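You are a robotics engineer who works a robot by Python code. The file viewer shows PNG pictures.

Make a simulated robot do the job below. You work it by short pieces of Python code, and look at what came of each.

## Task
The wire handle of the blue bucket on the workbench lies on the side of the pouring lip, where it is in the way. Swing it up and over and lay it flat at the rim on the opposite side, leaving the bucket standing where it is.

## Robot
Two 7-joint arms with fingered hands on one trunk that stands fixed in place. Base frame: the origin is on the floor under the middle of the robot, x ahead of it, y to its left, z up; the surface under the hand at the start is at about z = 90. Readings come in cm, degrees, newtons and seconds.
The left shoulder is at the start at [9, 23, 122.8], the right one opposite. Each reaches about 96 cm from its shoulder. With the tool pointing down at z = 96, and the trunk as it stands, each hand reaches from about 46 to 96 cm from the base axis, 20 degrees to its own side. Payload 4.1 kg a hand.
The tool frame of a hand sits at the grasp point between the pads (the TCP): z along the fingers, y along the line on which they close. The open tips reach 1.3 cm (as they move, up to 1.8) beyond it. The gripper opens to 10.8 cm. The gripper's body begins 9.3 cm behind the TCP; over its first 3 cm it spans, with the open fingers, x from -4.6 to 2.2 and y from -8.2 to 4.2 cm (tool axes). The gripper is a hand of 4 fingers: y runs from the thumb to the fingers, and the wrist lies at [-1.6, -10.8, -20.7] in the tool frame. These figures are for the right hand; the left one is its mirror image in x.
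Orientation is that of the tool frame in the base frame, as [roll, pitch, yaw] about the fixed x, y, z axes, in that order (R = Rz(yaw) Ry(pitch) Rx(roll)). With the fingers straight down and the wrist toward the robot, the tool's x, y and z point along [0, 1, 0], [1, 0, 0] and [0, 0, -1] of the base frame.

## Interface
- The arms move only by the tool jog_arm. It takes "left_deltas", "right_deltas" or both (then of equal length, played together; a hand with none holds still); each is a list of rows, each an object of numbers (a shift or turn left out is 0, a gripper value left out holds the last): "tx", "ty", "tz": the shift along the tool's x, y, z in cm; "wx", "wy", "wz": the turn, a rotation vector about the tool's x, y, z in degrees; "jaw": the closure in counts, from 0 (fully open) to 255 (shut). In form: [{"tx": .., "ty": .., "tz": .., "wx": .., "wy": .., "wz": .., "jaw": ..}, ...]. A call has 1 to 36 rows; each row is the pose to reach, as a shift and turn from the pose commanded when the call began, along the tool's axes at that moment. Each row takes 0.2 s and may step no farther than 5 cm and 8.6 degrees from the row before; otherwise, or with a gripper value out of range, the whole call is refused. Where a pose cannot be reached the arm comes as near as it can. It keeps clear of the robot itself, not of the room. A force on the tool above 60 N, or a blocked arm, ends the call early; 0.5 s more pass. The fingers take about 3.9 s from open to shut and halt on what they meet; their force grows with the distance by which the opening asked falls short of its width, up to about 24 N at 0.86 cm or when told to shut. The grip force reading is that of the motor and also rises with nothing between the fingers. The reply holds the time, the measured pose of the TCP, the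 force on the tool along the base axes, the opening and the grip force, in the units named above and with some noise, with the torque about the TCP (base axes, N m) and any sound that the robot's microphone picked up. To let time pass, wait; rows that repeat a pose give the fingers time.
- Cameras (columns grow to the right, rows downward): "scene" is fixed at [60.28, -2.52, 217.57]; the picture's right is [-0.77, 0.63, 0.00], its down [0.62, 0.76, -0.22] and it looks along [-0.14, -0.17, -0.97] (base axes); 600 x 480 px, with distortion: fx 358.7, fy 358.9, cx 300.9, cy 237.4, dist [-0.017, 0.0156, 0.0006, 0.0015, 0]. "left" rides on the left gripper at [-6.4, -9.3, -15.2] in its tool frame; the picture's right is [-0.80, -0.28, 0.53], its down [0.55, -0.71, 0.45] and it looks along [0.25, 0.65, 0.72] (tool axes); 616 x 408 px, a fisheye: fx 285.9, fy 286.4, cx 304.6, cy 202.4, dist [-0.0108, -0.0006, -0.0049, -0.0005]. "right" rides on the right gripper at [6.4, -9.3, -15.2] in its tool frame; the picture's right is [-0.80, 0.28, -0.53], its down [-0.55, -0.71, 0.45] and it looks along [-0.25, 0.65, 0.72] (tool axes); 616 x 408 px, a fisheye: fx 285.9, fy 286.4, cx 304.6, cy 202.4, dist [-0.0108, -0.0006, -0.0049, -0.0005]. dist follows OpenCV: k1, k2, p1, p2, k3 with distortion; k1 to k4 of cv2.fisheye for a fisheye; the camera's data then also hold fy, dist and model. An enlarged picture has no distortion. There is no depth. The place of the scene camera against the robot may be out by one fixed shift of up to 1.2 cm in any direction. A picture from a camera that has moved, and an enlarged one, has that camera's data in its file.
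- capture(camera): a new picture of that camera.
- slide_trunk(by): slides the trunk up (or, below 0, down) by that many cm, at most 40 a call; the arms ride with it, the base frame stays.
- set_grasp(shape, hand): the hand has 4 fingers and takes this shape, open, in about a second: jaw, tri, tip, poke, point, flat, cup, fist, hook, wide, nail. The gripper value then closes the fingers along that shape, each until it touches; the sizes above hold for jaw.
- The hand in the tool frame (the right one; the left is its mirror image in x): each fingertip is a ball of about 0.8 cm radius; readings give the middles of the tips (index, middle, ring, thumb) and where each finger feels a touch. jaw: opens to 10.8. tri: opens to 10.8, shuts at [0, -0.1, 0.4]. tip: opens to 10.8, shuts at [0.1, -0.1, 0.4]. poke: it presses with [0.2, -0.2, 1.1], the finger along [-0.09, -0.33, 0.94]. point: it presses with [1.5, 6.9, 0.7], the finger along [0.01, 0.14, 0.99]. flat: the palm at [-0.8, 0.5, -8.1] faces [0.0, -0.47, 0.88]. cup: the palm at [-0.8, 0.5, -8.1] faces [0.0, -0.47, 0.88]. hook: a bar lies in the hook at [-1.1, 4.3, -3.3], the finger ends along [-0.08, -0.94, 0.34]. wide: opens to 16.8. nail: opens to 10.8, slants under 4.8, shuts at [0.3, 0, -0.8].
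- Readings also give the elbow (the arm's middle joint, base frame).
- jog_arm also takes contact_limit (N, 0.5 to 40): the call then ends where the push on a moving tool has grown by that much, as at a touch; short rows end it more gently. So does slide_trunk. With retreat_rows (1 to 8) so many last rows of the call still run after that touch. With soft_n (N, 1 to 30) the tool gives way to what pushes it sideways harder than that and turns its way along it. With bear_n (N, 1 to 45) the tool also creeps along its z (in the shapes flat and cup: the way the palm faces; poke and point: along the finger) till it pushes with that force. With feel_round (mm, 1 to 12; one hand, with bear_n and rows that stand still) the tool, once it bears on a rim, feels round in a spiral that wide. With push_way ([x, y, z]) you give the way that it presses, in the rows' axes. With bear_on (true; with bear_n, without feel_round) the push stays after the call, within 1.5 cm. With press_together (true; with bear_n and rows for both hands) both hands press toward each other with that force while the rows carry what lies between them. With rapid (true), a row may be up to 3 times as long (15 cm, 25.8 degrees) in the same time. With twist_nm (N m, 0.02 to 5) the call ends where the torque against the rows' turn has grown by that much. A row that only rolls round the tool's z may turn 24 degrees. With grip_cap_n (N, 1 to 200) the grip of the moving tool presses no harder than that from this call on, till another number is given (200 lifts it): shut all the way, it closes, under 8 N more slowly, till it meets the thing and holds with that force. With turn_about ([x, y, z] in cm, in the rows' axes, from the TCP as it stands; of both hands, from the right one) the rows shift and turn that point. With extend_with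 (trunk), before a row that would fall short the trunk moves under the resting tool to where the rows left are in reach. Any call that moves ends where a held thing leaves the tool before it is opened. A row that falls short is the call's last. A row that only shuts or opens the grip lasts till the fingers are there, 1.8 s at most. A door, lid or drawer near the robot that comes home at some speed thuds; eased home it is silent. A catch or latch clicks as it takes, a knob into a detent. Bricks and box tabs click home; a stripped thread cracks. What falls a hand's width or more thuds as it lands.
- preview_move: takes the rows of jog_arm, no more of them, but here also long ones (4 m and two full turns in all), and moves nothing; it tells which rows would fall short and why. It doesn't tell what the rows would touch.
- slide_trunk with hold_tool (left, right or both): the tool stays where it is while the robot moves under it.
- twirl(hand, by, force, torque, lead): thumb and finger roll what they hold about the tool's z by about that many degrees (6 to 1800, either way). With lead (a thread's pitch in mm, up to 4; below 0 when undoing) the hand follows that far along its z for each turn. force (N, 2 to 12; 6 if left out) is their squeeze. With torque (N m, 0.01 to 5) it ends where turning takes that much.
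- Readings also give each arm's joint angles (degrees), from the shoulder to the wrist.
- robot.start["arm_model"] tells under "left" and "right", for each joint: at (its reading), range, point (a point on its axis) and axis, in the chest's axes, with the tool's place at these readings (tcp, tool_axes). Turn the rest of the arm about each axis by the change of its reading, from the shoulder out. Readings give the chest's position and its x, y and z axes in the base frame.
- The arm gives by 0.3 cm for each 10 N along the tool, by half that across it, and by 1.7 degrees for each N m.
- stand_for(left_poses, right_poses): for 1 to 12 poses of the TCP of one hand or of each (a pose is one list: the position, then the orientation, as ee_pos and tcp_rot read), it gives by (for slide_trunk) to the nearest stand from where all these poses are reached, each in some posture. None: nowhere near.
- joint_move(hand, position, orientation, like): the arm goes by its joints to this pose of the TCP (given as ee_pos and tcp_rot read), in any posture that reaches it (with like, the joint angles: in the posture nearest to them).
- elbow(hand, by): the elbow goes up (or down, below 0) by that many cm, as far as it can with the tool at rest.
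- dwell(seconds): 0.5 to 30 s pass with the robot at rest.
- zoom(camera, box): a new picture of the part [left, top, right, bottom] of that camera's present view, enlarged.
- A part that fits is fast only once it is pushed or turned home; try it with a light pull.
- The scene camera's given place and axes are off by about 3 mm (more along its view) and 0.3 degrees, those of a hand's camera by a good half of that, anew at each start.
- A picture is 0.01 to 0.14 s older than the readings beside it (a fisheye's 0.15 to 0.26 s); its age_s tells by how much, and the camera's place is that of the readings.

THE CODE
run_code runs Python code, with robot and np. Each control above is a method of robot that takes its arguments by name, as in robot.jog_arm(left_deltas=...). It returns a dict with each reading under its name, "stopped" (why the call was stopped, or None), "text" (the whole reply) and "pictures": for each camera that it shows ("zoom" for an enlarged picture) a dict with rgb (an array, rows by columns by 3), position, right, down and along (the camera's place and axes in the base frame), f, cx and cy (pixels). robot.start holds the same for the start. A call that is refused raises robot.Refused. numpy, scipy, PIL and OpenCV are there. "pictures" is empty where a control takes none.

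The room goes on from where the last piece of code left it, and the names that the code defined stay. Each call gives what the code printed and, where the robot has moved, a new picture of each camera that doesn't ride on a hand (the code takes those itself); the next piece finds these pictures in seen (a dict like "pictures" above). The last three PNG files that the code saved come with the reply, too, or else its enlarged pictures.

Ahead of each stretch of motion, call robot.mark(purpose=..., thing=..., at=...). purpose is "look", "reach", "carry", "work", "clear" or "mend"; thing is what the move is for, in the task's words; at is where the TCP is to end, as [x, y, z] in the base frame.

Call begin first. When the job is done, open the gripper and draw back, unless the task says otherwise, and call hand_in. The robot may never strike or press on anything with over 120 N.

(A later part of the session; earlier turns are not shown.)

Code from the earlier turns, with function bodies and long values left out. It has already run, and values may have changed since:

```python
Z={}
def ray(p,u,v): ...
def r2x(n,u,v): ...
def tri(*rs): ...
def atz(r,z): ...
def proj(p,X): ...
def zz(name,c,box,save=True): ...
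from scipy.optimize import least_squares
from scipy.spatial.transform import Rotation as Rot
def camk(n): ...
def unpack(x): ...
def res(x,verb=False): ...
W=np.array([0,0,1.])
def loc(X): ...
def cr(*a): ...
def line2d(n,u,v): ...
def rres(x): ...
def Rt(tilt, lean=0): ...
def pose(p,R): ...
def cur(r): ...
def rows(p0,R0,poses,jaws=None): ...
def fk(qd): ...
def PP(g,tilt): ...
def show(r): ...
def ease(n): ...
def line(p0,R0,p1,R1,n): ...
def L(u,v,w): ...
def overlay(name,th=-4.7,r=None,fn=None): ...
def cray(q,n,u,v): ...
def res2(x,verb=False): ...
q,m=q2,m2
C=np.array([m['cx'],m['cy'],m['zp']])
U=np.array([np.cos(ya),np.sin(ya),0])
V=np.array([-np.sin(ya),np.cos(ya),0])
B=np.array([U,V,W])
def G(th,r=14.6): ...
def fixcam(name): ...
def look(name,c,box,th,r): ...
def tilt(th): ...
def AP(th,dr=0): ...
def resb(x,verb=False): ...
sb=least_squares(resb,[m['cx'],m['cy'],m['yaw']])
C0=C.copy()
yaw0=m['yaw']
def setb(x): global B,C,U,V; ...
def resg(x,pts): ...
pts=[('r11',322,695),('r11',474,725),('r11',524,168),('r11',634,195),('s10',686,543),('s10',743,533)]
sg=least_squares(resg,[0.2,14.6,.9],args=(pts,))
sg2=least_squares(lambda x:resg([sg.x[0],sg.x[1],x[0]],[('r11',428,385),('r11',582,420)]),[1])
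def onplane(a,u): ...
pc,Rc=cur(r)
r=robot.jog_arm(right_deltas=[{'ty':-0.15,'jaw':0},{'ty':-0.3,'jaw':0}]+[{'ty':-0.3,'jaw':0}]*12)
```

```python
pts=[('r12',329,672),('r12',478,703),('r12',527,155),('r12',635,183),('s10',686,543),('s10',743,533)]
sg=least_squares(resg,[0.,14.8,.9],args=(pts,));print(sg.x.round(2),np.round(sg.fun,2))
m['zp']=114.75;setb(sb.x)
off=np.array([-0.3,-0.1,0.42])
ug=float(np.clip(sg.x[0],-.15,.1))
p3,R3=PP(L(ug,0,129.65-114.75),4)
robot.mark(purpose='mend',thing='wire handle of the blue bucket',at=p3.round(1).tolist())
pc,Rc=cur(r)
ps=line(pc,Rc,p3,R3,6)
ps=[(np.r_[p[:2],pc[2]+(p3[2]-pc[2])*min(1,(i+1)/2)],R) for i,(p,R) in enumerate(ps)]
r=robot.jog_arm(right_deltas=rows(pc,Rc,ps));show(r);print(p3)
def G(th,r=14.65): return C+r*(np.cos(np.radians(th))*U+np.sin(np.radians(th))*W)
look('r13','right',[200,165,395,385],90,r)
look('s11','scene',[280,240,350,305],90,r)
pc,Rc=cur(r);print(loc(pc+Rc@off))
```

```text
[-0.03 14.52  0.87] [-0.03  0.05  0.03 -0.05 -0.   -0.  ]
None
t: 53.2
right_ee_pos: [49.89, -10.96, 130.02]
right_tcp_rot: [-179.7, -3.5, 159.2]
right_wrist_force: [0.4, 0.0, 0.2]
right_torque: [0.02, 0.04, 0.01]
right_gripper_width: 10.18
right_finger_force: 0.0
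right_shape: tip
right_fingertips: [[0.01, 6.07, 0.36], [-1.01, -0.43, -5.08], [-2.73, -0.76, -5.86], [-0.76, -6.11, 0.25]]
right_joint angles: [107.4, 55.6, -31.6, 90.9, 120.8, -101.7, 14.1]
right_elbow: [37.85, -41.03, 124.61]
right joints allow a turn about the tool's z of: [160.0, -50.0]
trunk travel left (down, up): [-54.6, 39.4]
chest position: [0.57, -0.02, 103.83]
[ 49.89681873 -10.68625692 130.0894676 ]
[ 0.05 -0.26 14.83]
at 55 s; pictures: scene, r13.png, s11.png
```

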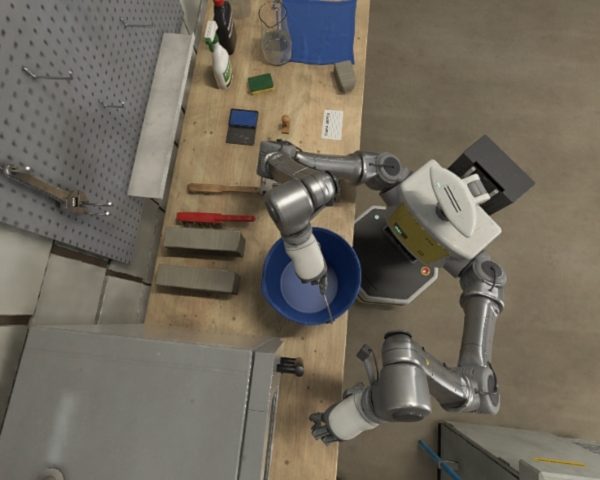

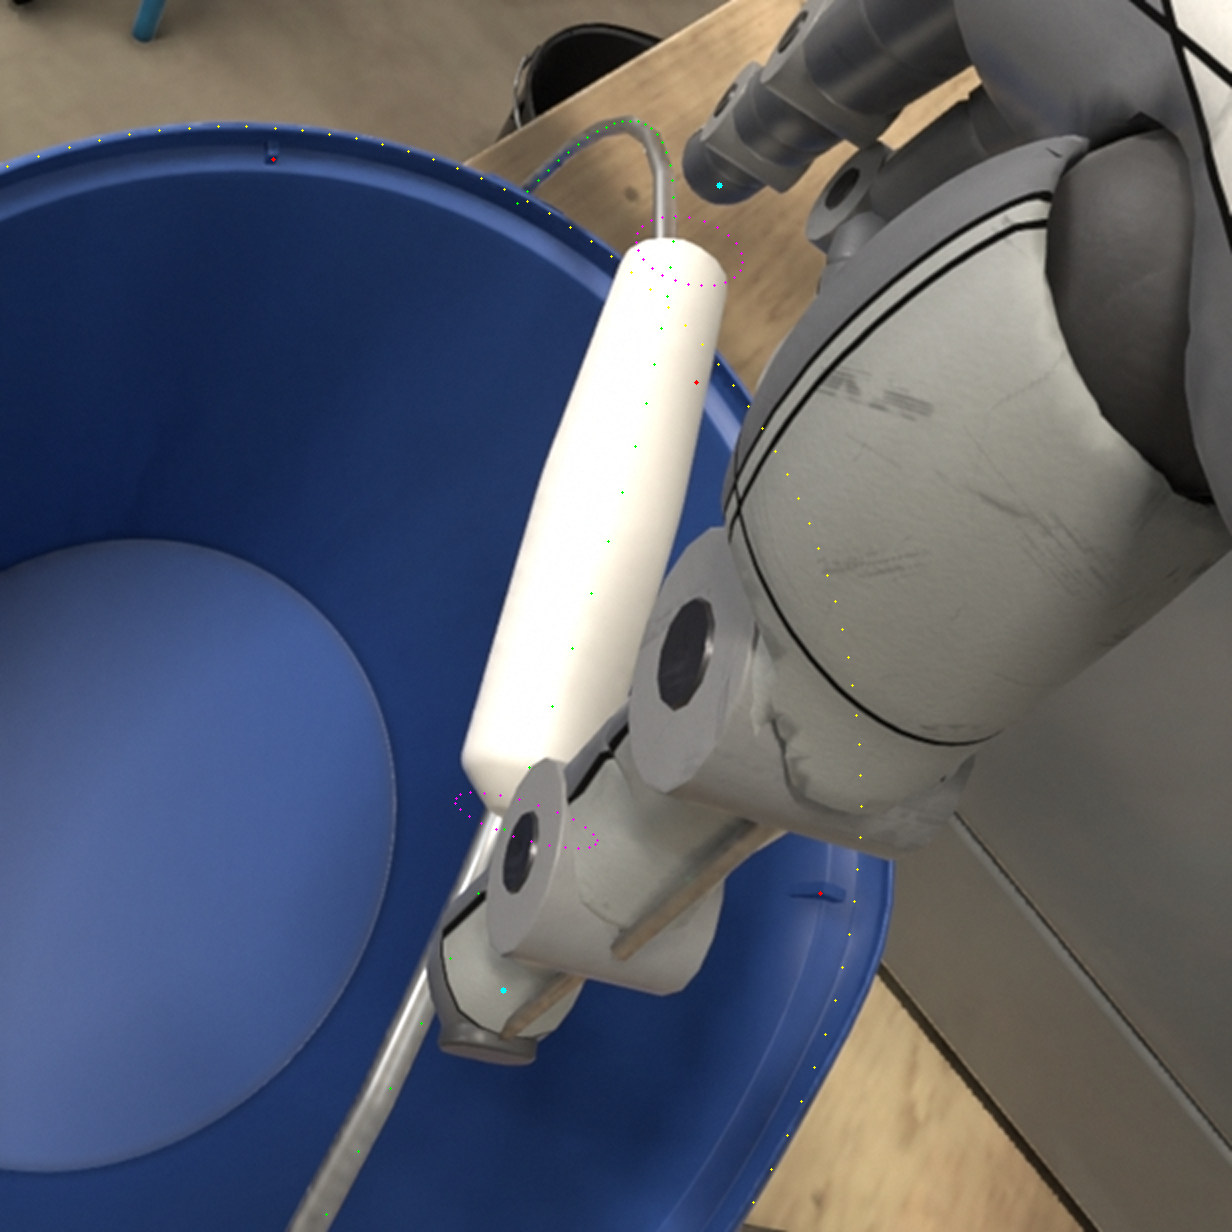

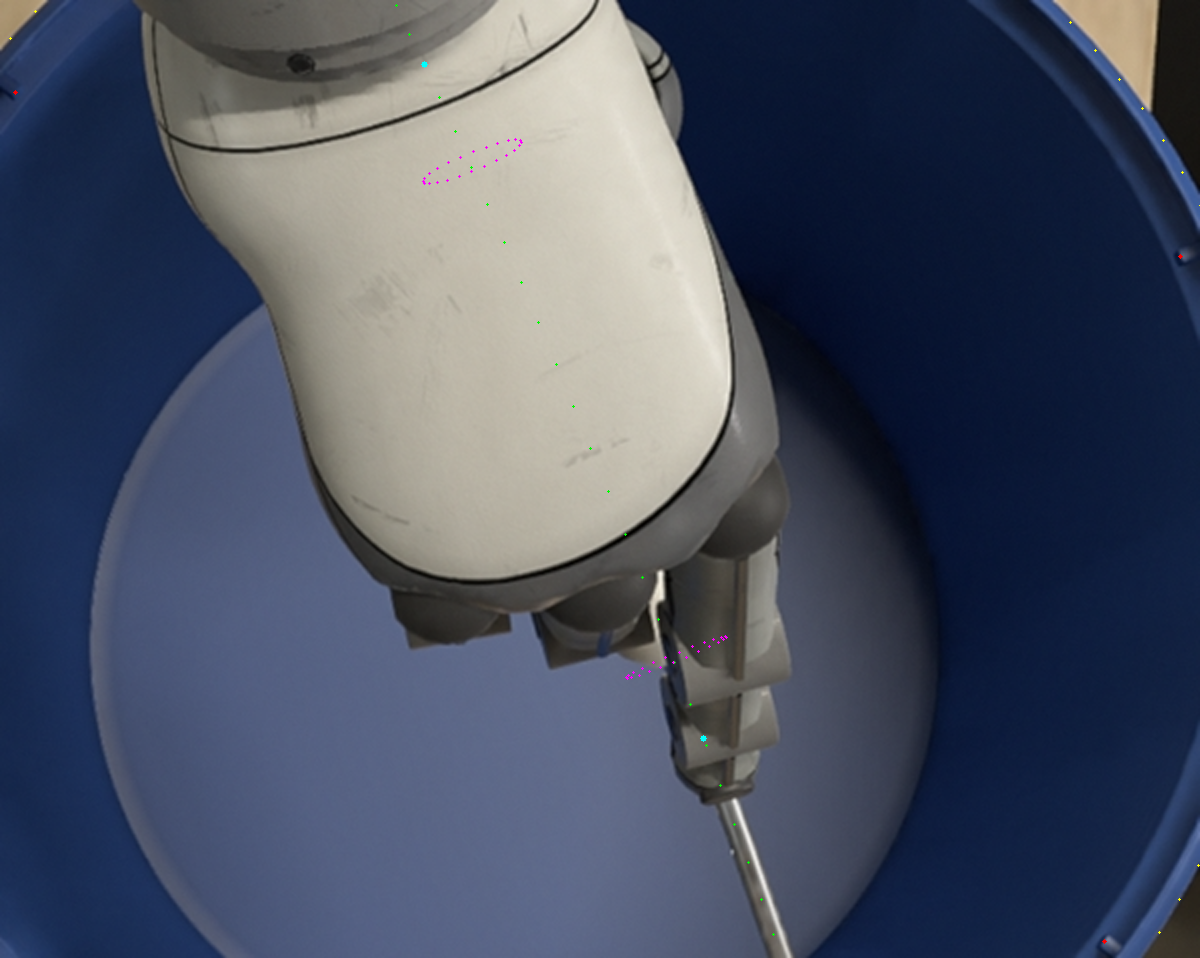

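```python
d={'tx':0.05,'ty':0.1,'tz':0.12}
r=robot.jog_arm(right_deltas=[dict(d,jaw=255),dict(d,jaw=255),d,d],grip_cap_n=5);show(r)
look('r14','right',[200,165,395,385],90,r)
look('s12','scene',[280,240,350,305],90,r)
pc,Rc=cur(r);print(loc(pc+Rc@off))
```

```text
None
t: 57.8
right_ee_pos: [49.82, -10.6, 130.0]
right_tcp_rot: [-179.7, -3.5, 159.2]
right_wrist_force: [0.6, -0.8, 1.1]
right_mean force: [-0.07, -0.17, 0.04]
right_torque: [0.01, -0.02, 0.0]
right_gripper_width: 8.67
right_finger_force: 4.8
right_shape: tip
right_fingertips: [[-0.01, 4.79, 0.55], [-0.94, -0.4, -5.22], [-2.76, -0.8, -6.18], [-0.6, -5.19, 0.28]]
right_touch: [[-0.09, 4.41, 0.57], -, -, [-0.64, -4.66, 0.58]]
right_joint angles: [107.3, 55.5, -31.6, 91.1, 120.9, -101.5, 14.4]
right_elbow: [37.84, -41.11, 124.62]
right joints allow a turn about the tool's z of: [160.0, -60.0]
trunk travel left (down, up): [-54.6, 39.4]
chest position: [0.58, -0.02, 103.83]
[-0.12  0.06 14.81]
at 58 s; pictures: scene, r14.png, s12.png
```

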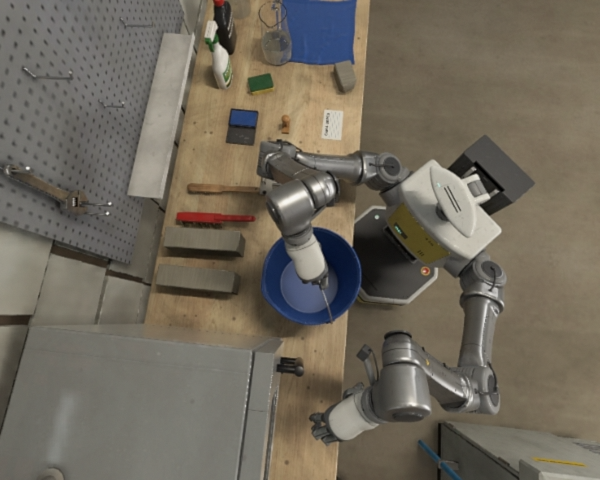

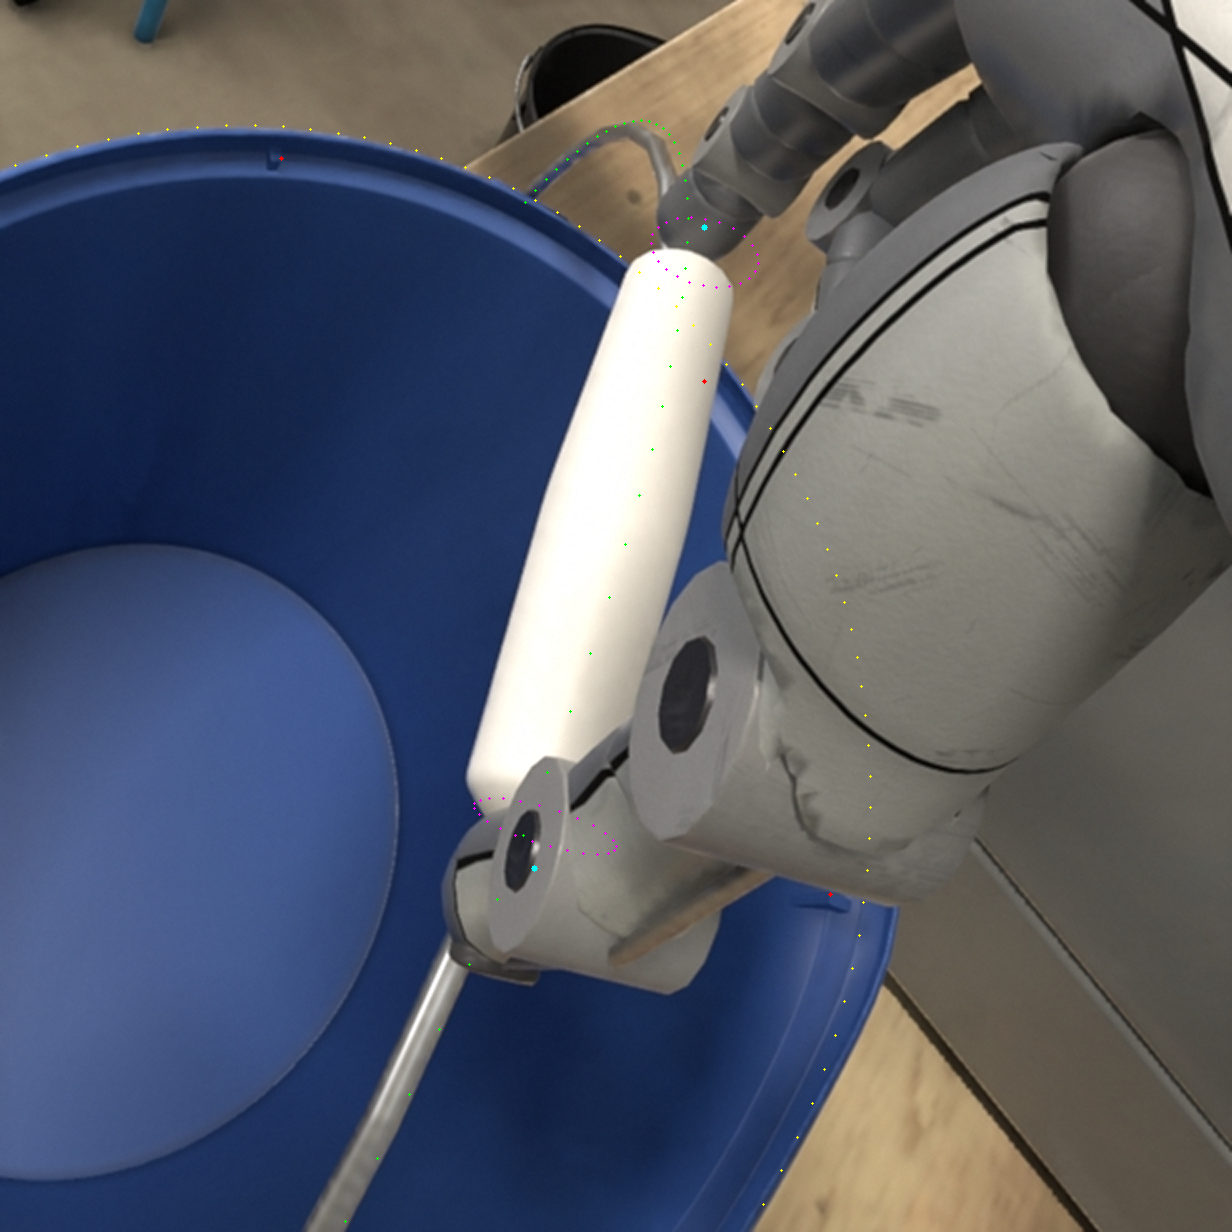

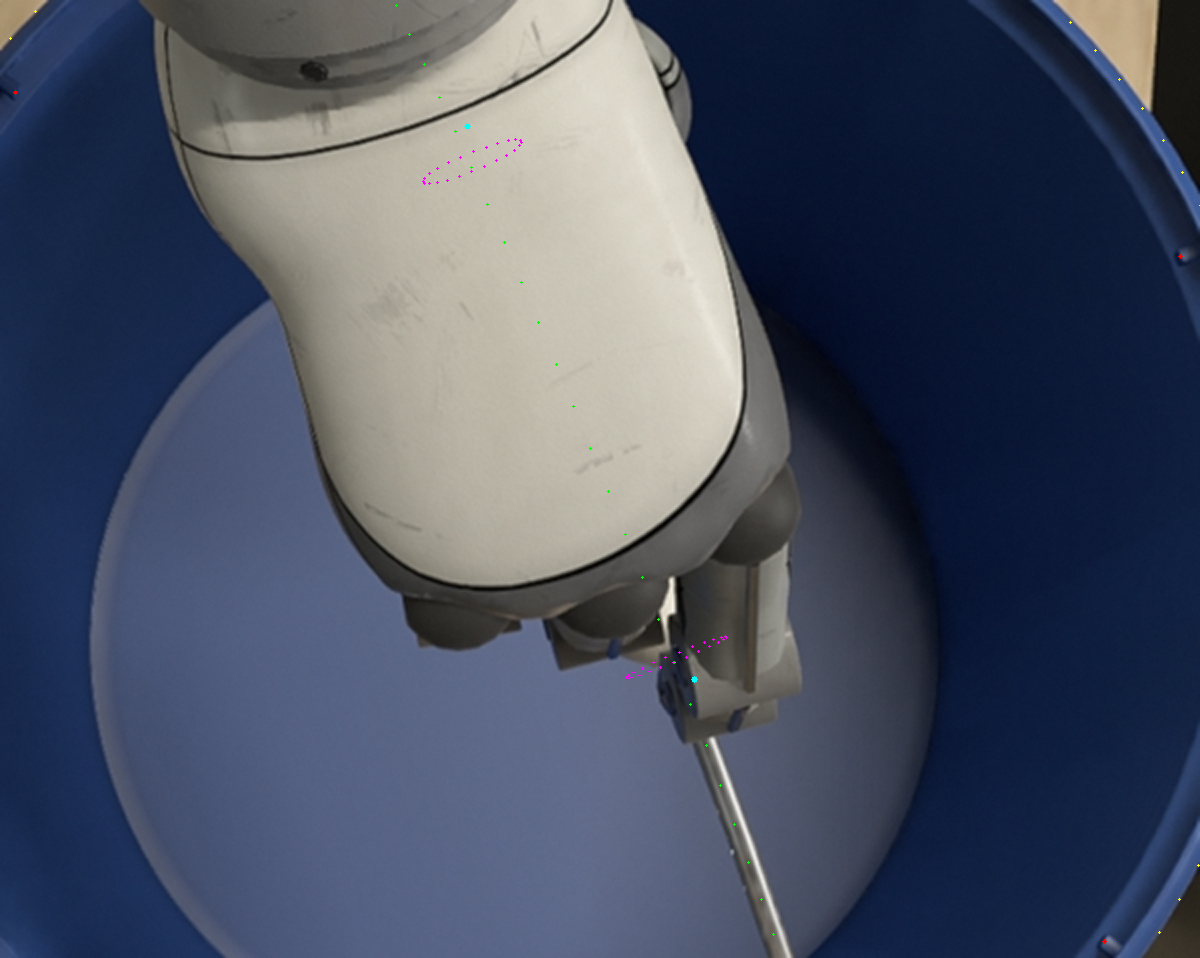

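```python
off=np.array([-0.36,-0.12,0.58])
g=loc(pc+Rc@off);print(g)
Rg=14.66;vg=0.0;th1=90.3
def tilt(th): return 3.5-12.5*(th-th1)/(184.5-th1)
robot.mark(purpose='work',thing='wire handle of the blue bucket',at=AP(184.5)[0].round(1).tolist())
tx=robot.preview_move(right_deltas=rows(*AP(th1),[AP(t) for t in np.linspace(95,187,20)]))['text'];print(tx)
if tx.startswith('every'):
    r=robot.jog_arm(right_deltas=rows(*AP(th1),[AP(th1+(145-th1)*s,0.05*s) for s in ease(13)]));show(r)
    pc,Rc=cur(r);g=loc(pc+Rc@off);thn=np.degrees(np.arctan2(g[2],g[0]));print(g,thn)
    look('r15','right',[200,165,395,385],thn,r)
    look('s13','scene',[235,215,375,335],thn,r)
```

```text
[-0.07  0.03 14.65]
every row is in reach
right fingertips at the last pose, as now bent (base frame): [[37.7, -1.6, 113.0], [35.8, -6.7, 118.9], [37.1, -7.6, 120.0], [34.6, -11.3, 113.3]]
stopped in row 13 (right hand): the held thing left the tool; the commanded pose is now the measured one
t: 60.8
right_ee_pos: [38.33, -7.03, 123.89]
right_tcp_rot: [-179.9, 3.4, 159.2]
right_wrist_force: [-0.7, 0.0, -0.3]
right_torque: [-0.02, -0.02, -0.02]
right_gripper_width: 6.82
right_finger_force: 0.1
right_shape: tip
right_fingertips: [[0.02, 4.16, 0.45], [-0.94, -0.36, -5.39], [-2.76, -0.8, -6.18], [-0.39, -4.16, 0.29]]
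right_joint angles: [106.1, 61.7, -28.5, 120.8, 123.3, -90.3, 31.9]
right_elbow: [35.94, -44.68, 124.16]
right joints allow a turn about the tool's z of: [170.0, -100.0]
trunk travel left (down, up): [-54.5, 39.5]
chest position: [0.53, -0.01, 103.81]
stopped in row 13 (right hand): the held thing left the tool; the commanded pose is now the measured one
[-1.204e+01  1.000e-02  8.580e+00] 144.52539349196817
at 62 s; pictures: scene, r15.png, s13.png
```

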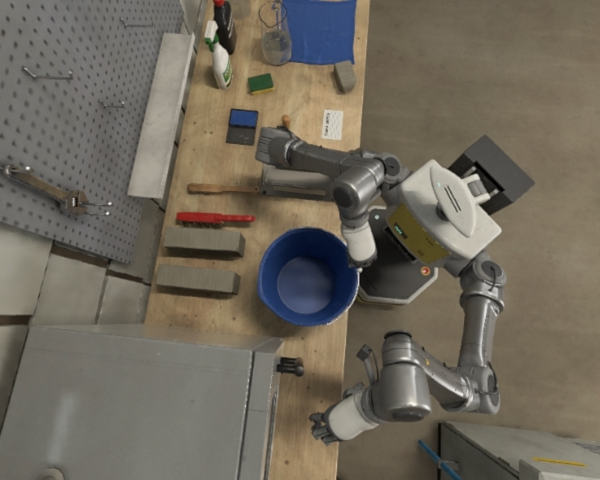

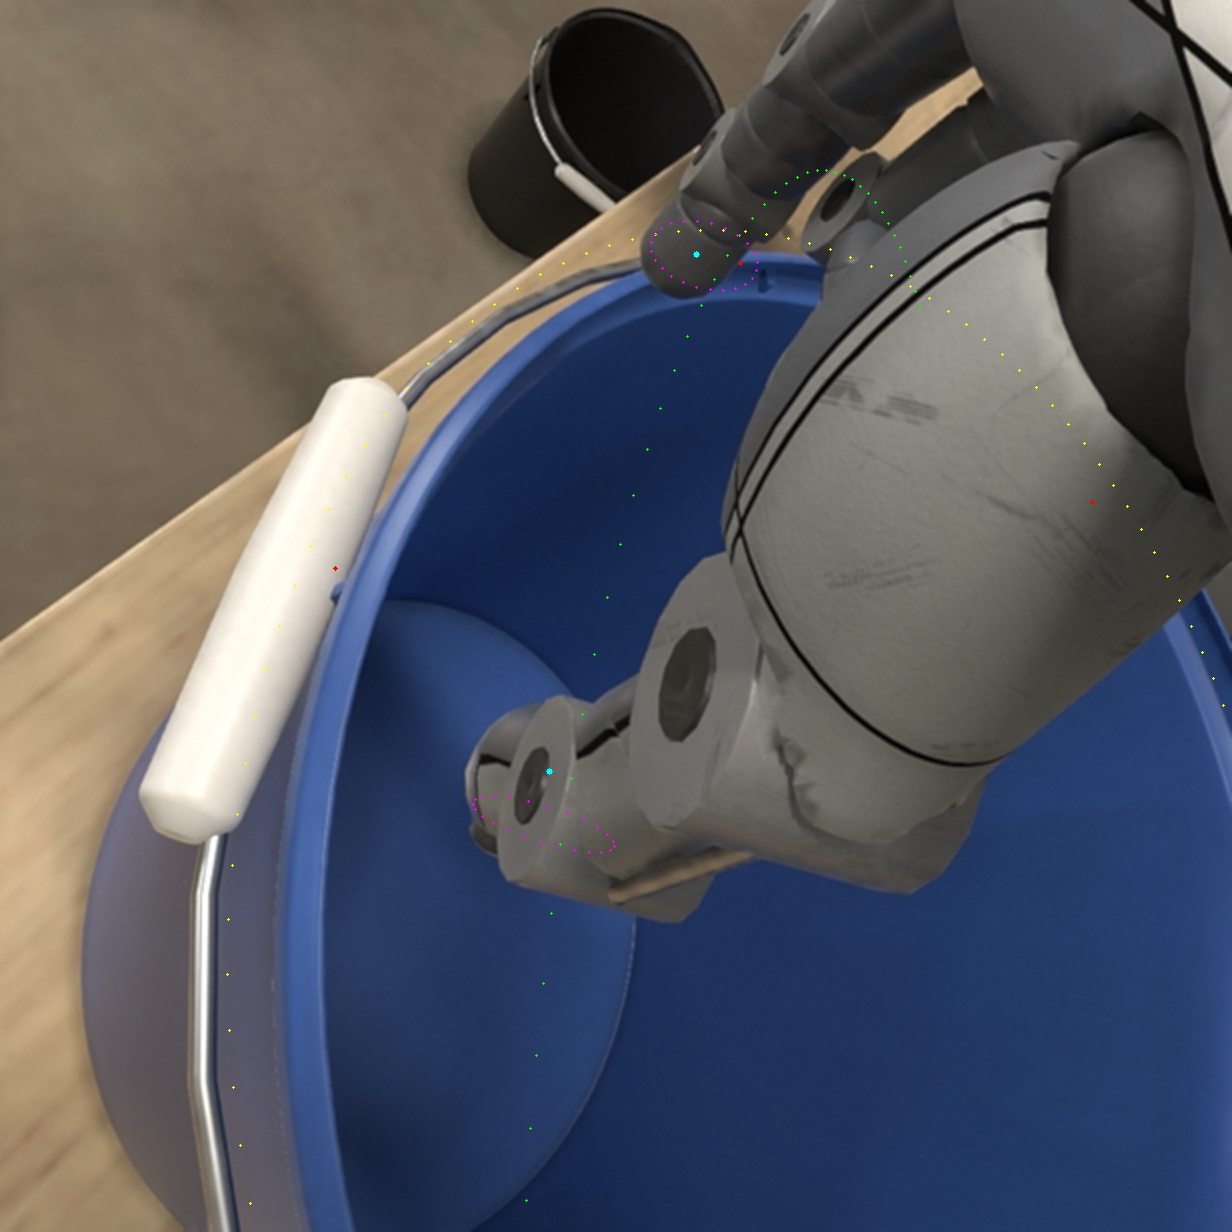

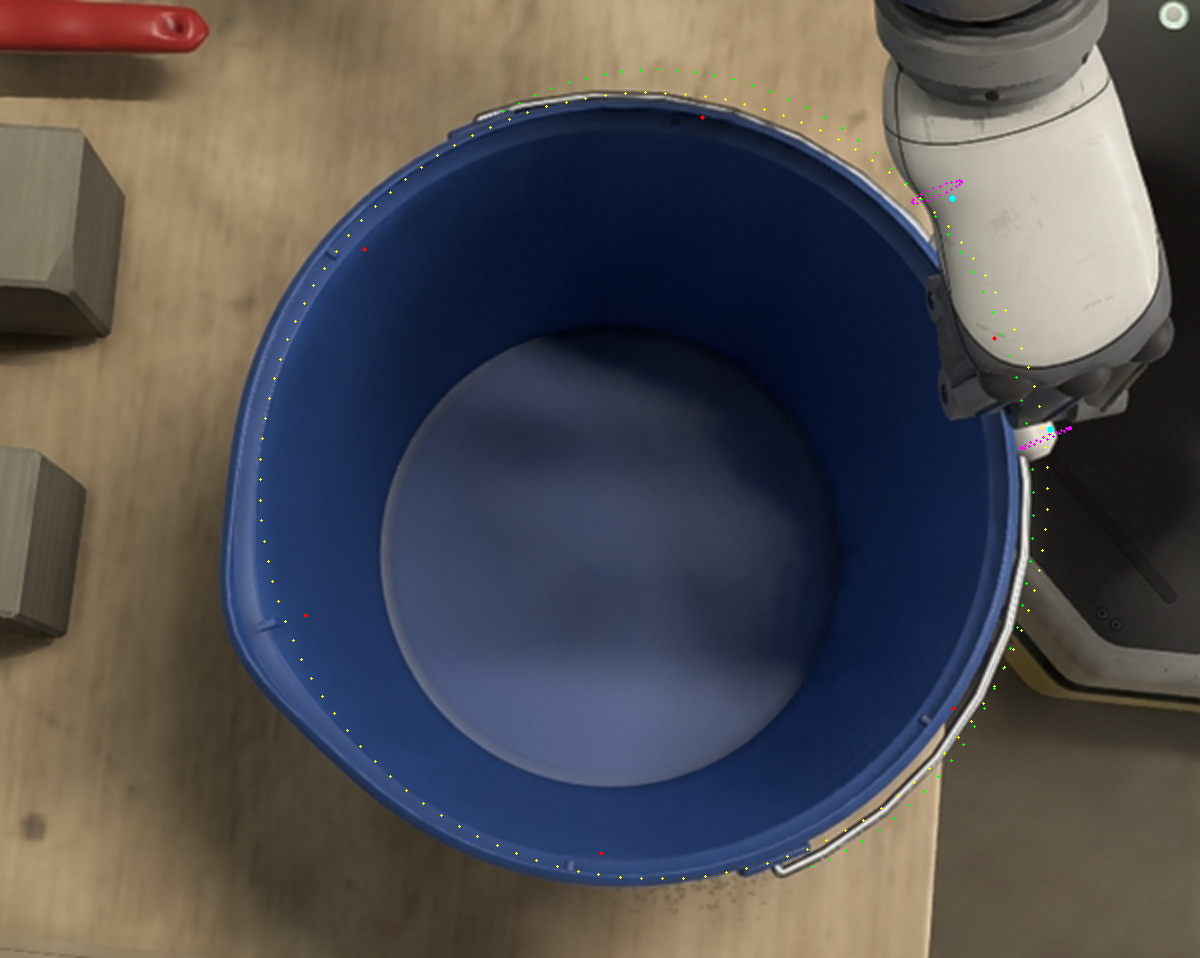

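```python
zz('r16','right',[200,165,395,385])
zz('s14','scene',[235,215,375,335])
print(zz('l7','left',[505,295,560,400]))
def resb(x,verb=False):
    out=[]
    def P(r,a,z): return np.array([x[0]+r*np.cos(np.radians(x[2]+a)),x[1]+r*np.sin(np.radians(x[2]+a)),z])
    for X,o in [(P(m['rr'],0,m['zr']),('s13',274,624)),(P(m['rr'],60,m['zr']),('s13',570,861)),(P(m['rr'],120,m['zr']),('s13',922,717)),(P(m['rr'],300,m['zr']),('s13',335,257)),(P(m['wp'],90,m['zp']),('s13',779,872)),(P(m['wp'],-90,m['zp']),('s13',478,118)),(P(m['rr'],120,m['zr']),('r15',763,278))]:
        oo,d=cr(*o);e=np.cross(X-oo,d);out.extend(e)
        if verb: print(o,np.linalg.norm(e).round(2))
    return np.array(out)
sb=least_squares(resb,sb.x);resb(sb.x,True);print(sb.x,sb.x[:2]-C0[:2],sb.x[2]-yaw0);setb(sb.x)
def ressil(x):
    out=[]
    for a,sgn in [(('r15',141,795),1),(('r15',238,825),-1),(('r15',331,388),1),(('r15',409,412),-1)]:
        o,d=cr(*a);n=np.cross(d,V);n/=np.linalg.norm(n);out.append((G(x[0],14.6)-o)@n-sgn*.87)
    return out
for t in range(160,192,3): print(t,np.round(ressil([t]),2))
for a in [('r15',202,1088),('r15',204,890),('r15',500,318),('r15',420,378),('r15',570,283)]:
    o,d=cr(*a);o=o-C;b=o@d;disc=b*b-(o@o-m['wp']**2)
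    print(a,[loc(C+o+d*t) for t in (-b-np.sqrt(max(disc,0)),-b+np.sqrt(max(disc,0)))],disc>0)
for z in [2,1,0,-1,-2]: print(z,loc(atz(cr('r15',189,810),C[2]+z)),loc(atz(cr('r15',370,400),C[2]+z)))
```

```text
1.24 times; it has an f, cx and cy of its own
('s13', 274, 624) 0.09
('s13', 570, 861) 0.06
('s13', 922, 717) 0.07
('s13', 335, 257) 0.06
('s13', 779, 872) 0.13
('s13', 478, 118) 0.06
('r15', 763, 278) 0.3
[ 51.0922992  -11.29429444 -17.4584119 ] [ 0.7188237  -0.41530912] 0.983234358866877
160 [2.11 2.51 2.15 2.57]
163 [1.71 2.07 1.75 2.12]
166 [1.33 1.65 1.37 1.71]
169 [1.   1.27 1.04 1.33]
172 [0.7  0.92 0.74 0.98]
175 [0.43 0.61 0.48 0.68]
178 [0.21 0.34 0.25 0.4 ]
181 [0.02 0.11 0.07 0.17]
184 [-0.12 -0.09 -0.08 -0.02]
187 [-0.23 -0.25 -0.18 -0.18]
190 [-0.3  -0.37 -0.25 -0.29]
('r15', 202, 1088) [array([-12.5 ,  -7.59,  -0.77]), array([-9.96, -7.33, -7.84])] True
('r15', 204, 890) [array([-13.7 ,  -5.09,  -0.89]), array([-11.46,  -4.09,  -8.15])] True
('r15', 500, 318) [array([-13.01,   6.71,   0.43]), array([-12.68,   7.31,  -0.51])] True
('r15', 420, 378) [array([-13.64,   5.38,  -1.23]), array([-13.64,   5.38,  -1.23])] False
('r15', 570, 283) [array([-12.64,   6.92,   2.62]), array([-11.28,   9.31,  -0.69])] True
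2 [-15.31  -4.6    2.  ] [-15.35   2.69   2.  ]
1 [-15.03  -4.42   1.  ] [-15.08   3.2    1.  ]
0 [-14.75  -4.25   0.  ] [-14.8    3.72   0.  ]
-1 [-14.47  -4.06  -1.  ] [-14.53   4.22  -1.  ]
-2 [-14.2   -3.89  -2.  ] [-14.25   4.73  -2.  ]
at 63 s; pictures: r16.png, s14.png, l7.png
```

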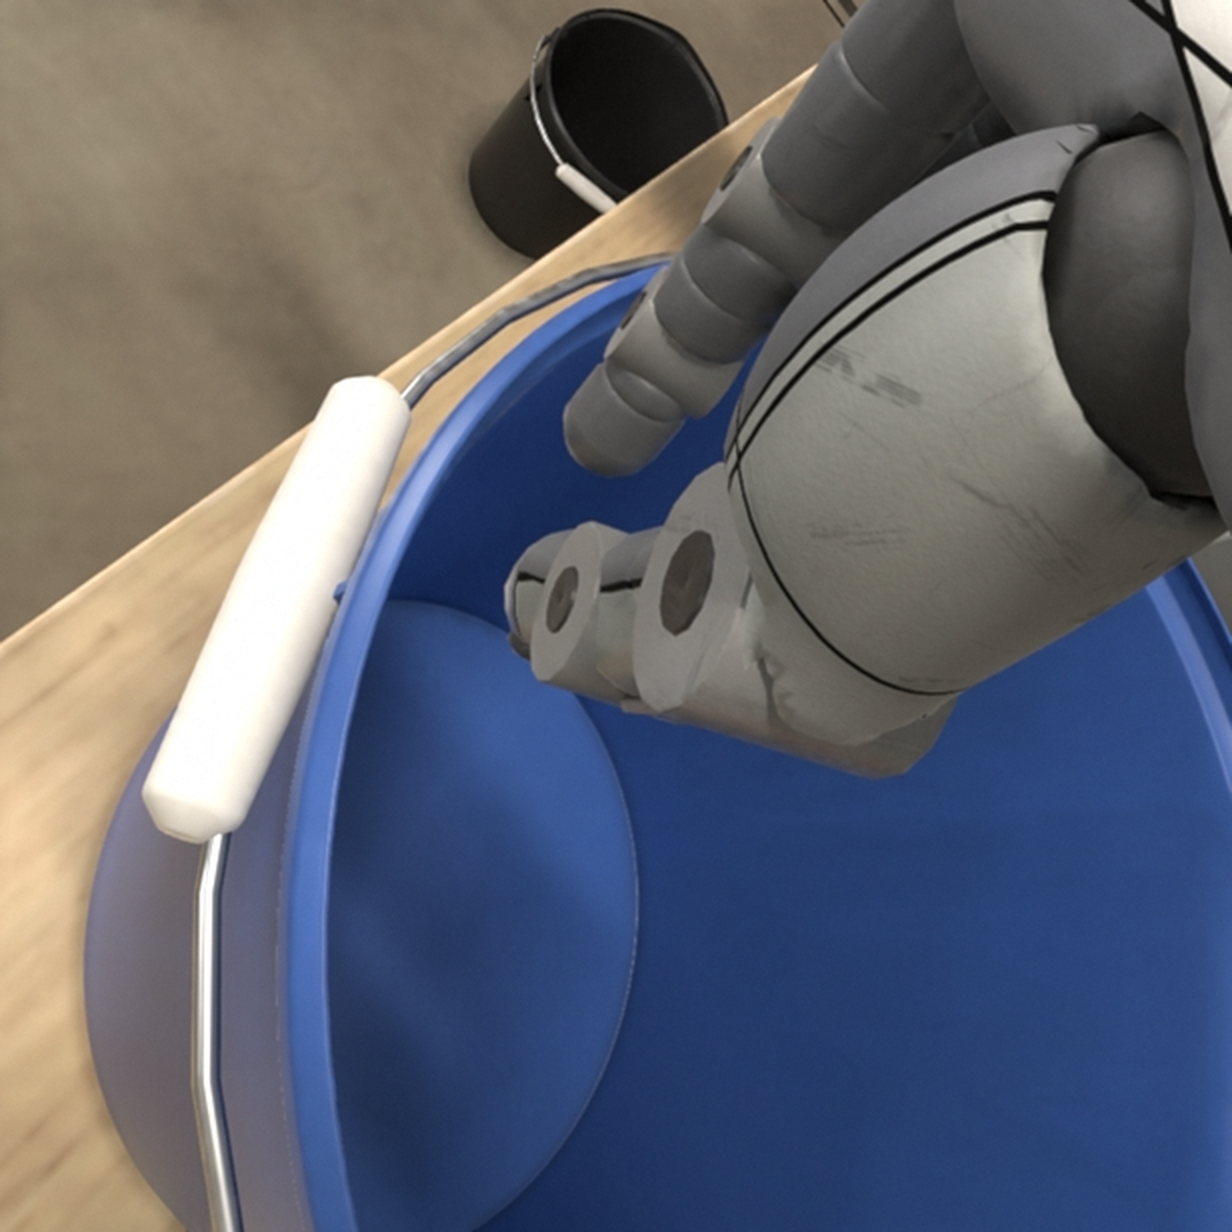

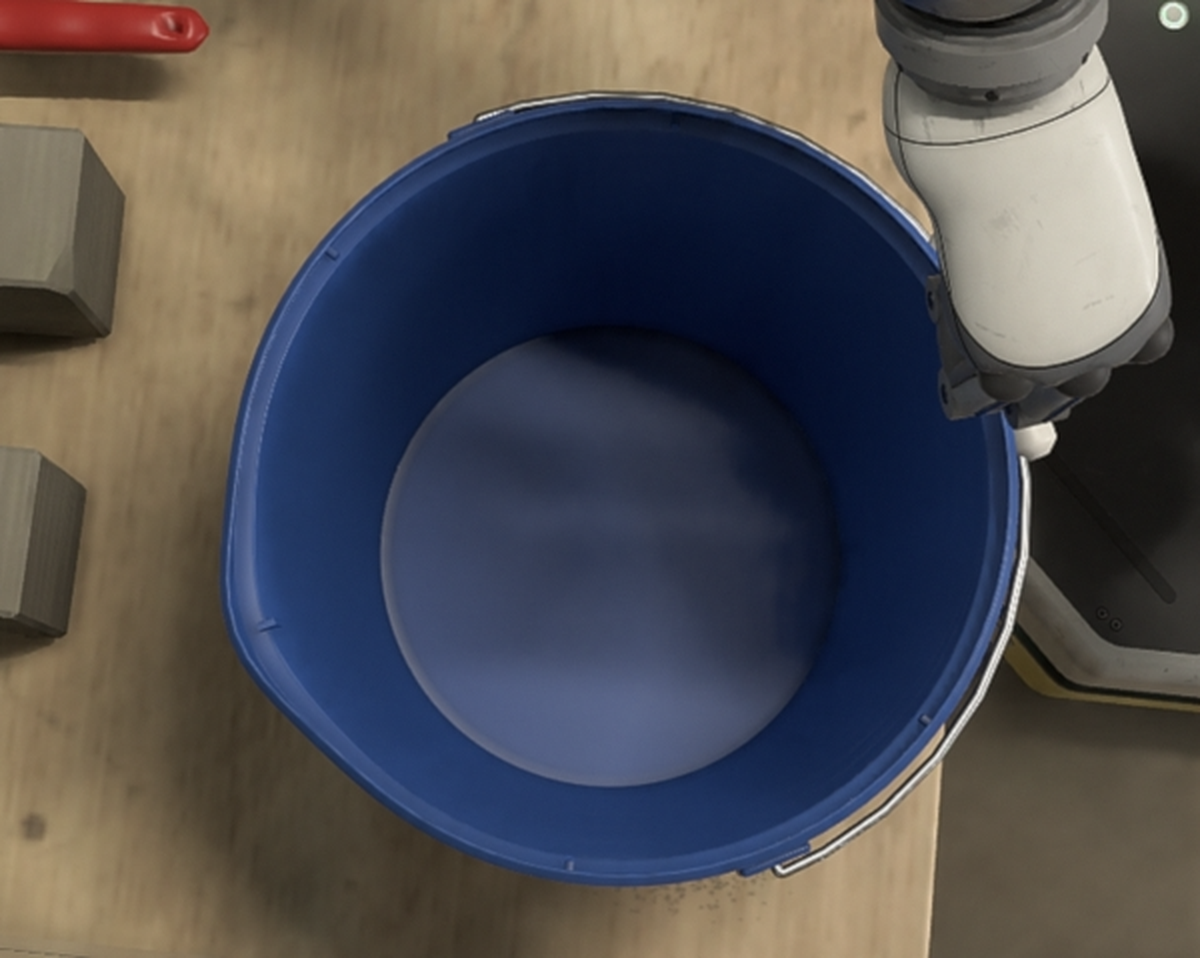

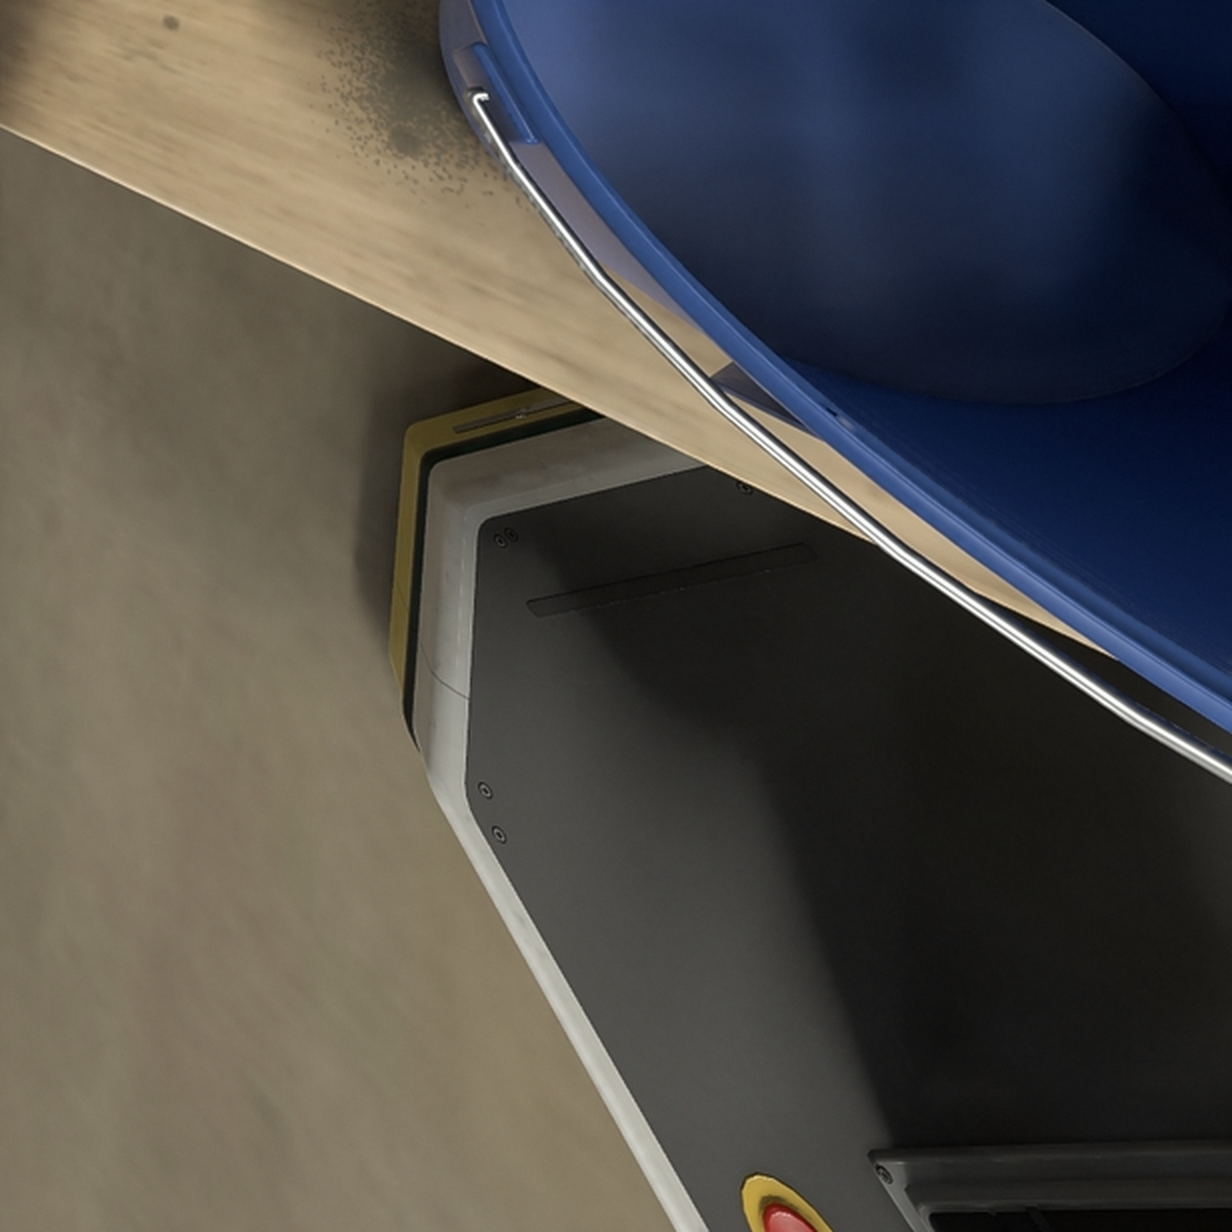

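```python
pc,Rc=cur(r)
p4=np.array([43.,-28.,134.]);R4=Rot.from_euler('xyz',[180,0,130],degrees=True).as_matrix()
ps=line(pc,Rc,p4,R4,17)
rw=rows(pc,Rc,ps,[0]*17)
tx=robot.preview_move(right_deltas=rw)['text'];print(tx)
if not tx.startswith('every'):
    p4=np.array([43.,-28.,131.]);R4=Rot.from_euler('xyz',[180,0,145],degrees=True).as_matrix()
    rw=rows(pc,Rc,line(pc,Rc,p4,R4,17),[0]*17)
    tx=robot.preview_move(right_deltas=rw)['text'];print(tx)
if tx.startswith('every'):
    robot.mark(purpose='clear',thing='wire handle of the blue bucket',at=p4.tolist())
    r=robot.jog_arm(right_deltas=rw);show(r)
    look('s15','scene',[235,215,375,335],184.5,r)
    Z['rC']=robot.capture(camera='right')['pictures']['right'];overlay(fixcam('rC'),th=184.5,fn='rC')
```

```text
every row is in reach
right fingertips at the last pose, as now bent (base frame): [[43.1, -27.6, 133.6], [43.2, -29.0, 139.1], [44.1, -30.5, 140.0], [41.7, -29.0, 133.6]]
None
t: 67.5
right_ee_pos: [42.88, -27.97, 133.99]
right_tcp_rot: [179.9, -0.1, 130.1]
right_wrist_force: [0.9, 0.0, -0.6]
right_torque: [0.01, 0.0, 0.01]
right_gripper_width: 10.39
right_finger_force: 0.1
right_shape: tip
right_fingertips: [[0.07, 5.96, 0.39], [-0.92, -0.43, -5.1], [-2.73, -0.69, -6.04], [-0.69, -6.11, 0.21]]
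right_joint angles: [114.7, 81.0, -37.2, 98.0, 123.6, -107.8, 26.4]
right_elbow: [24.87, -52.07, 126.37]
right joints allow a turn about the tool's z of: [90.0, -60.0]
trunk travel left (down, up): [-54.5, 39.5]
chest position: [0.43, -0.05, 103.83]
at 68 s; pictures: scene, s15.png, rC.png
```

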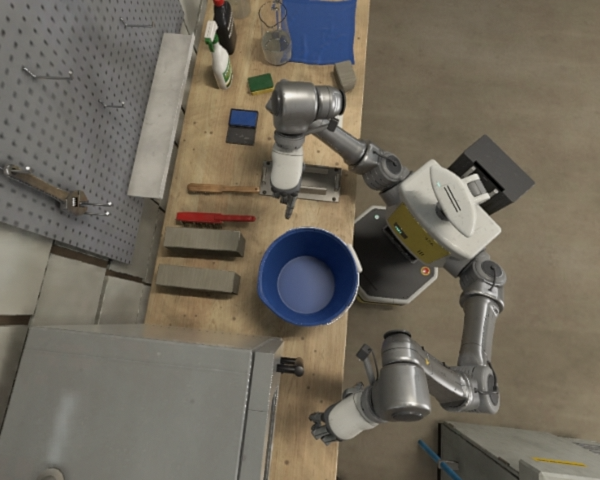

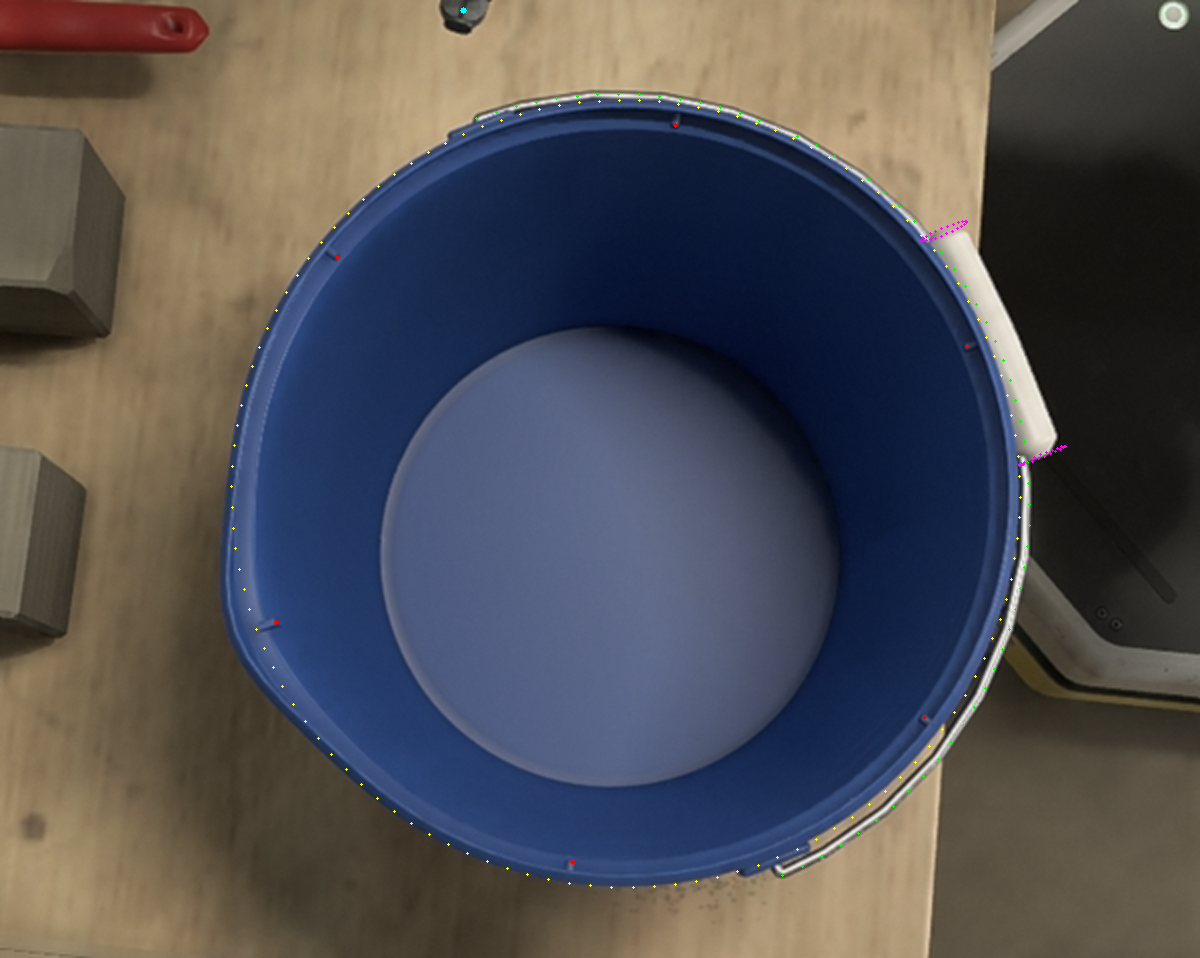

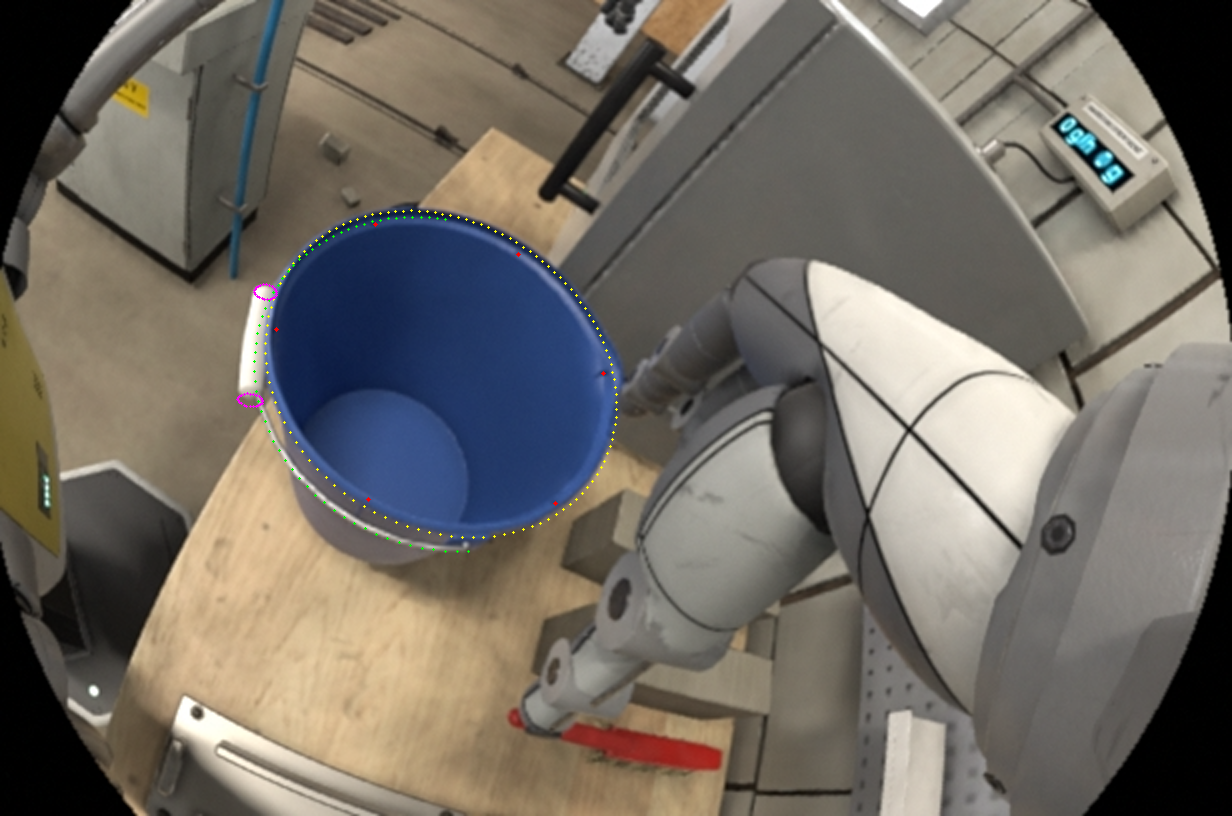

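Request:
hand_in()

```text
Handed in.
```

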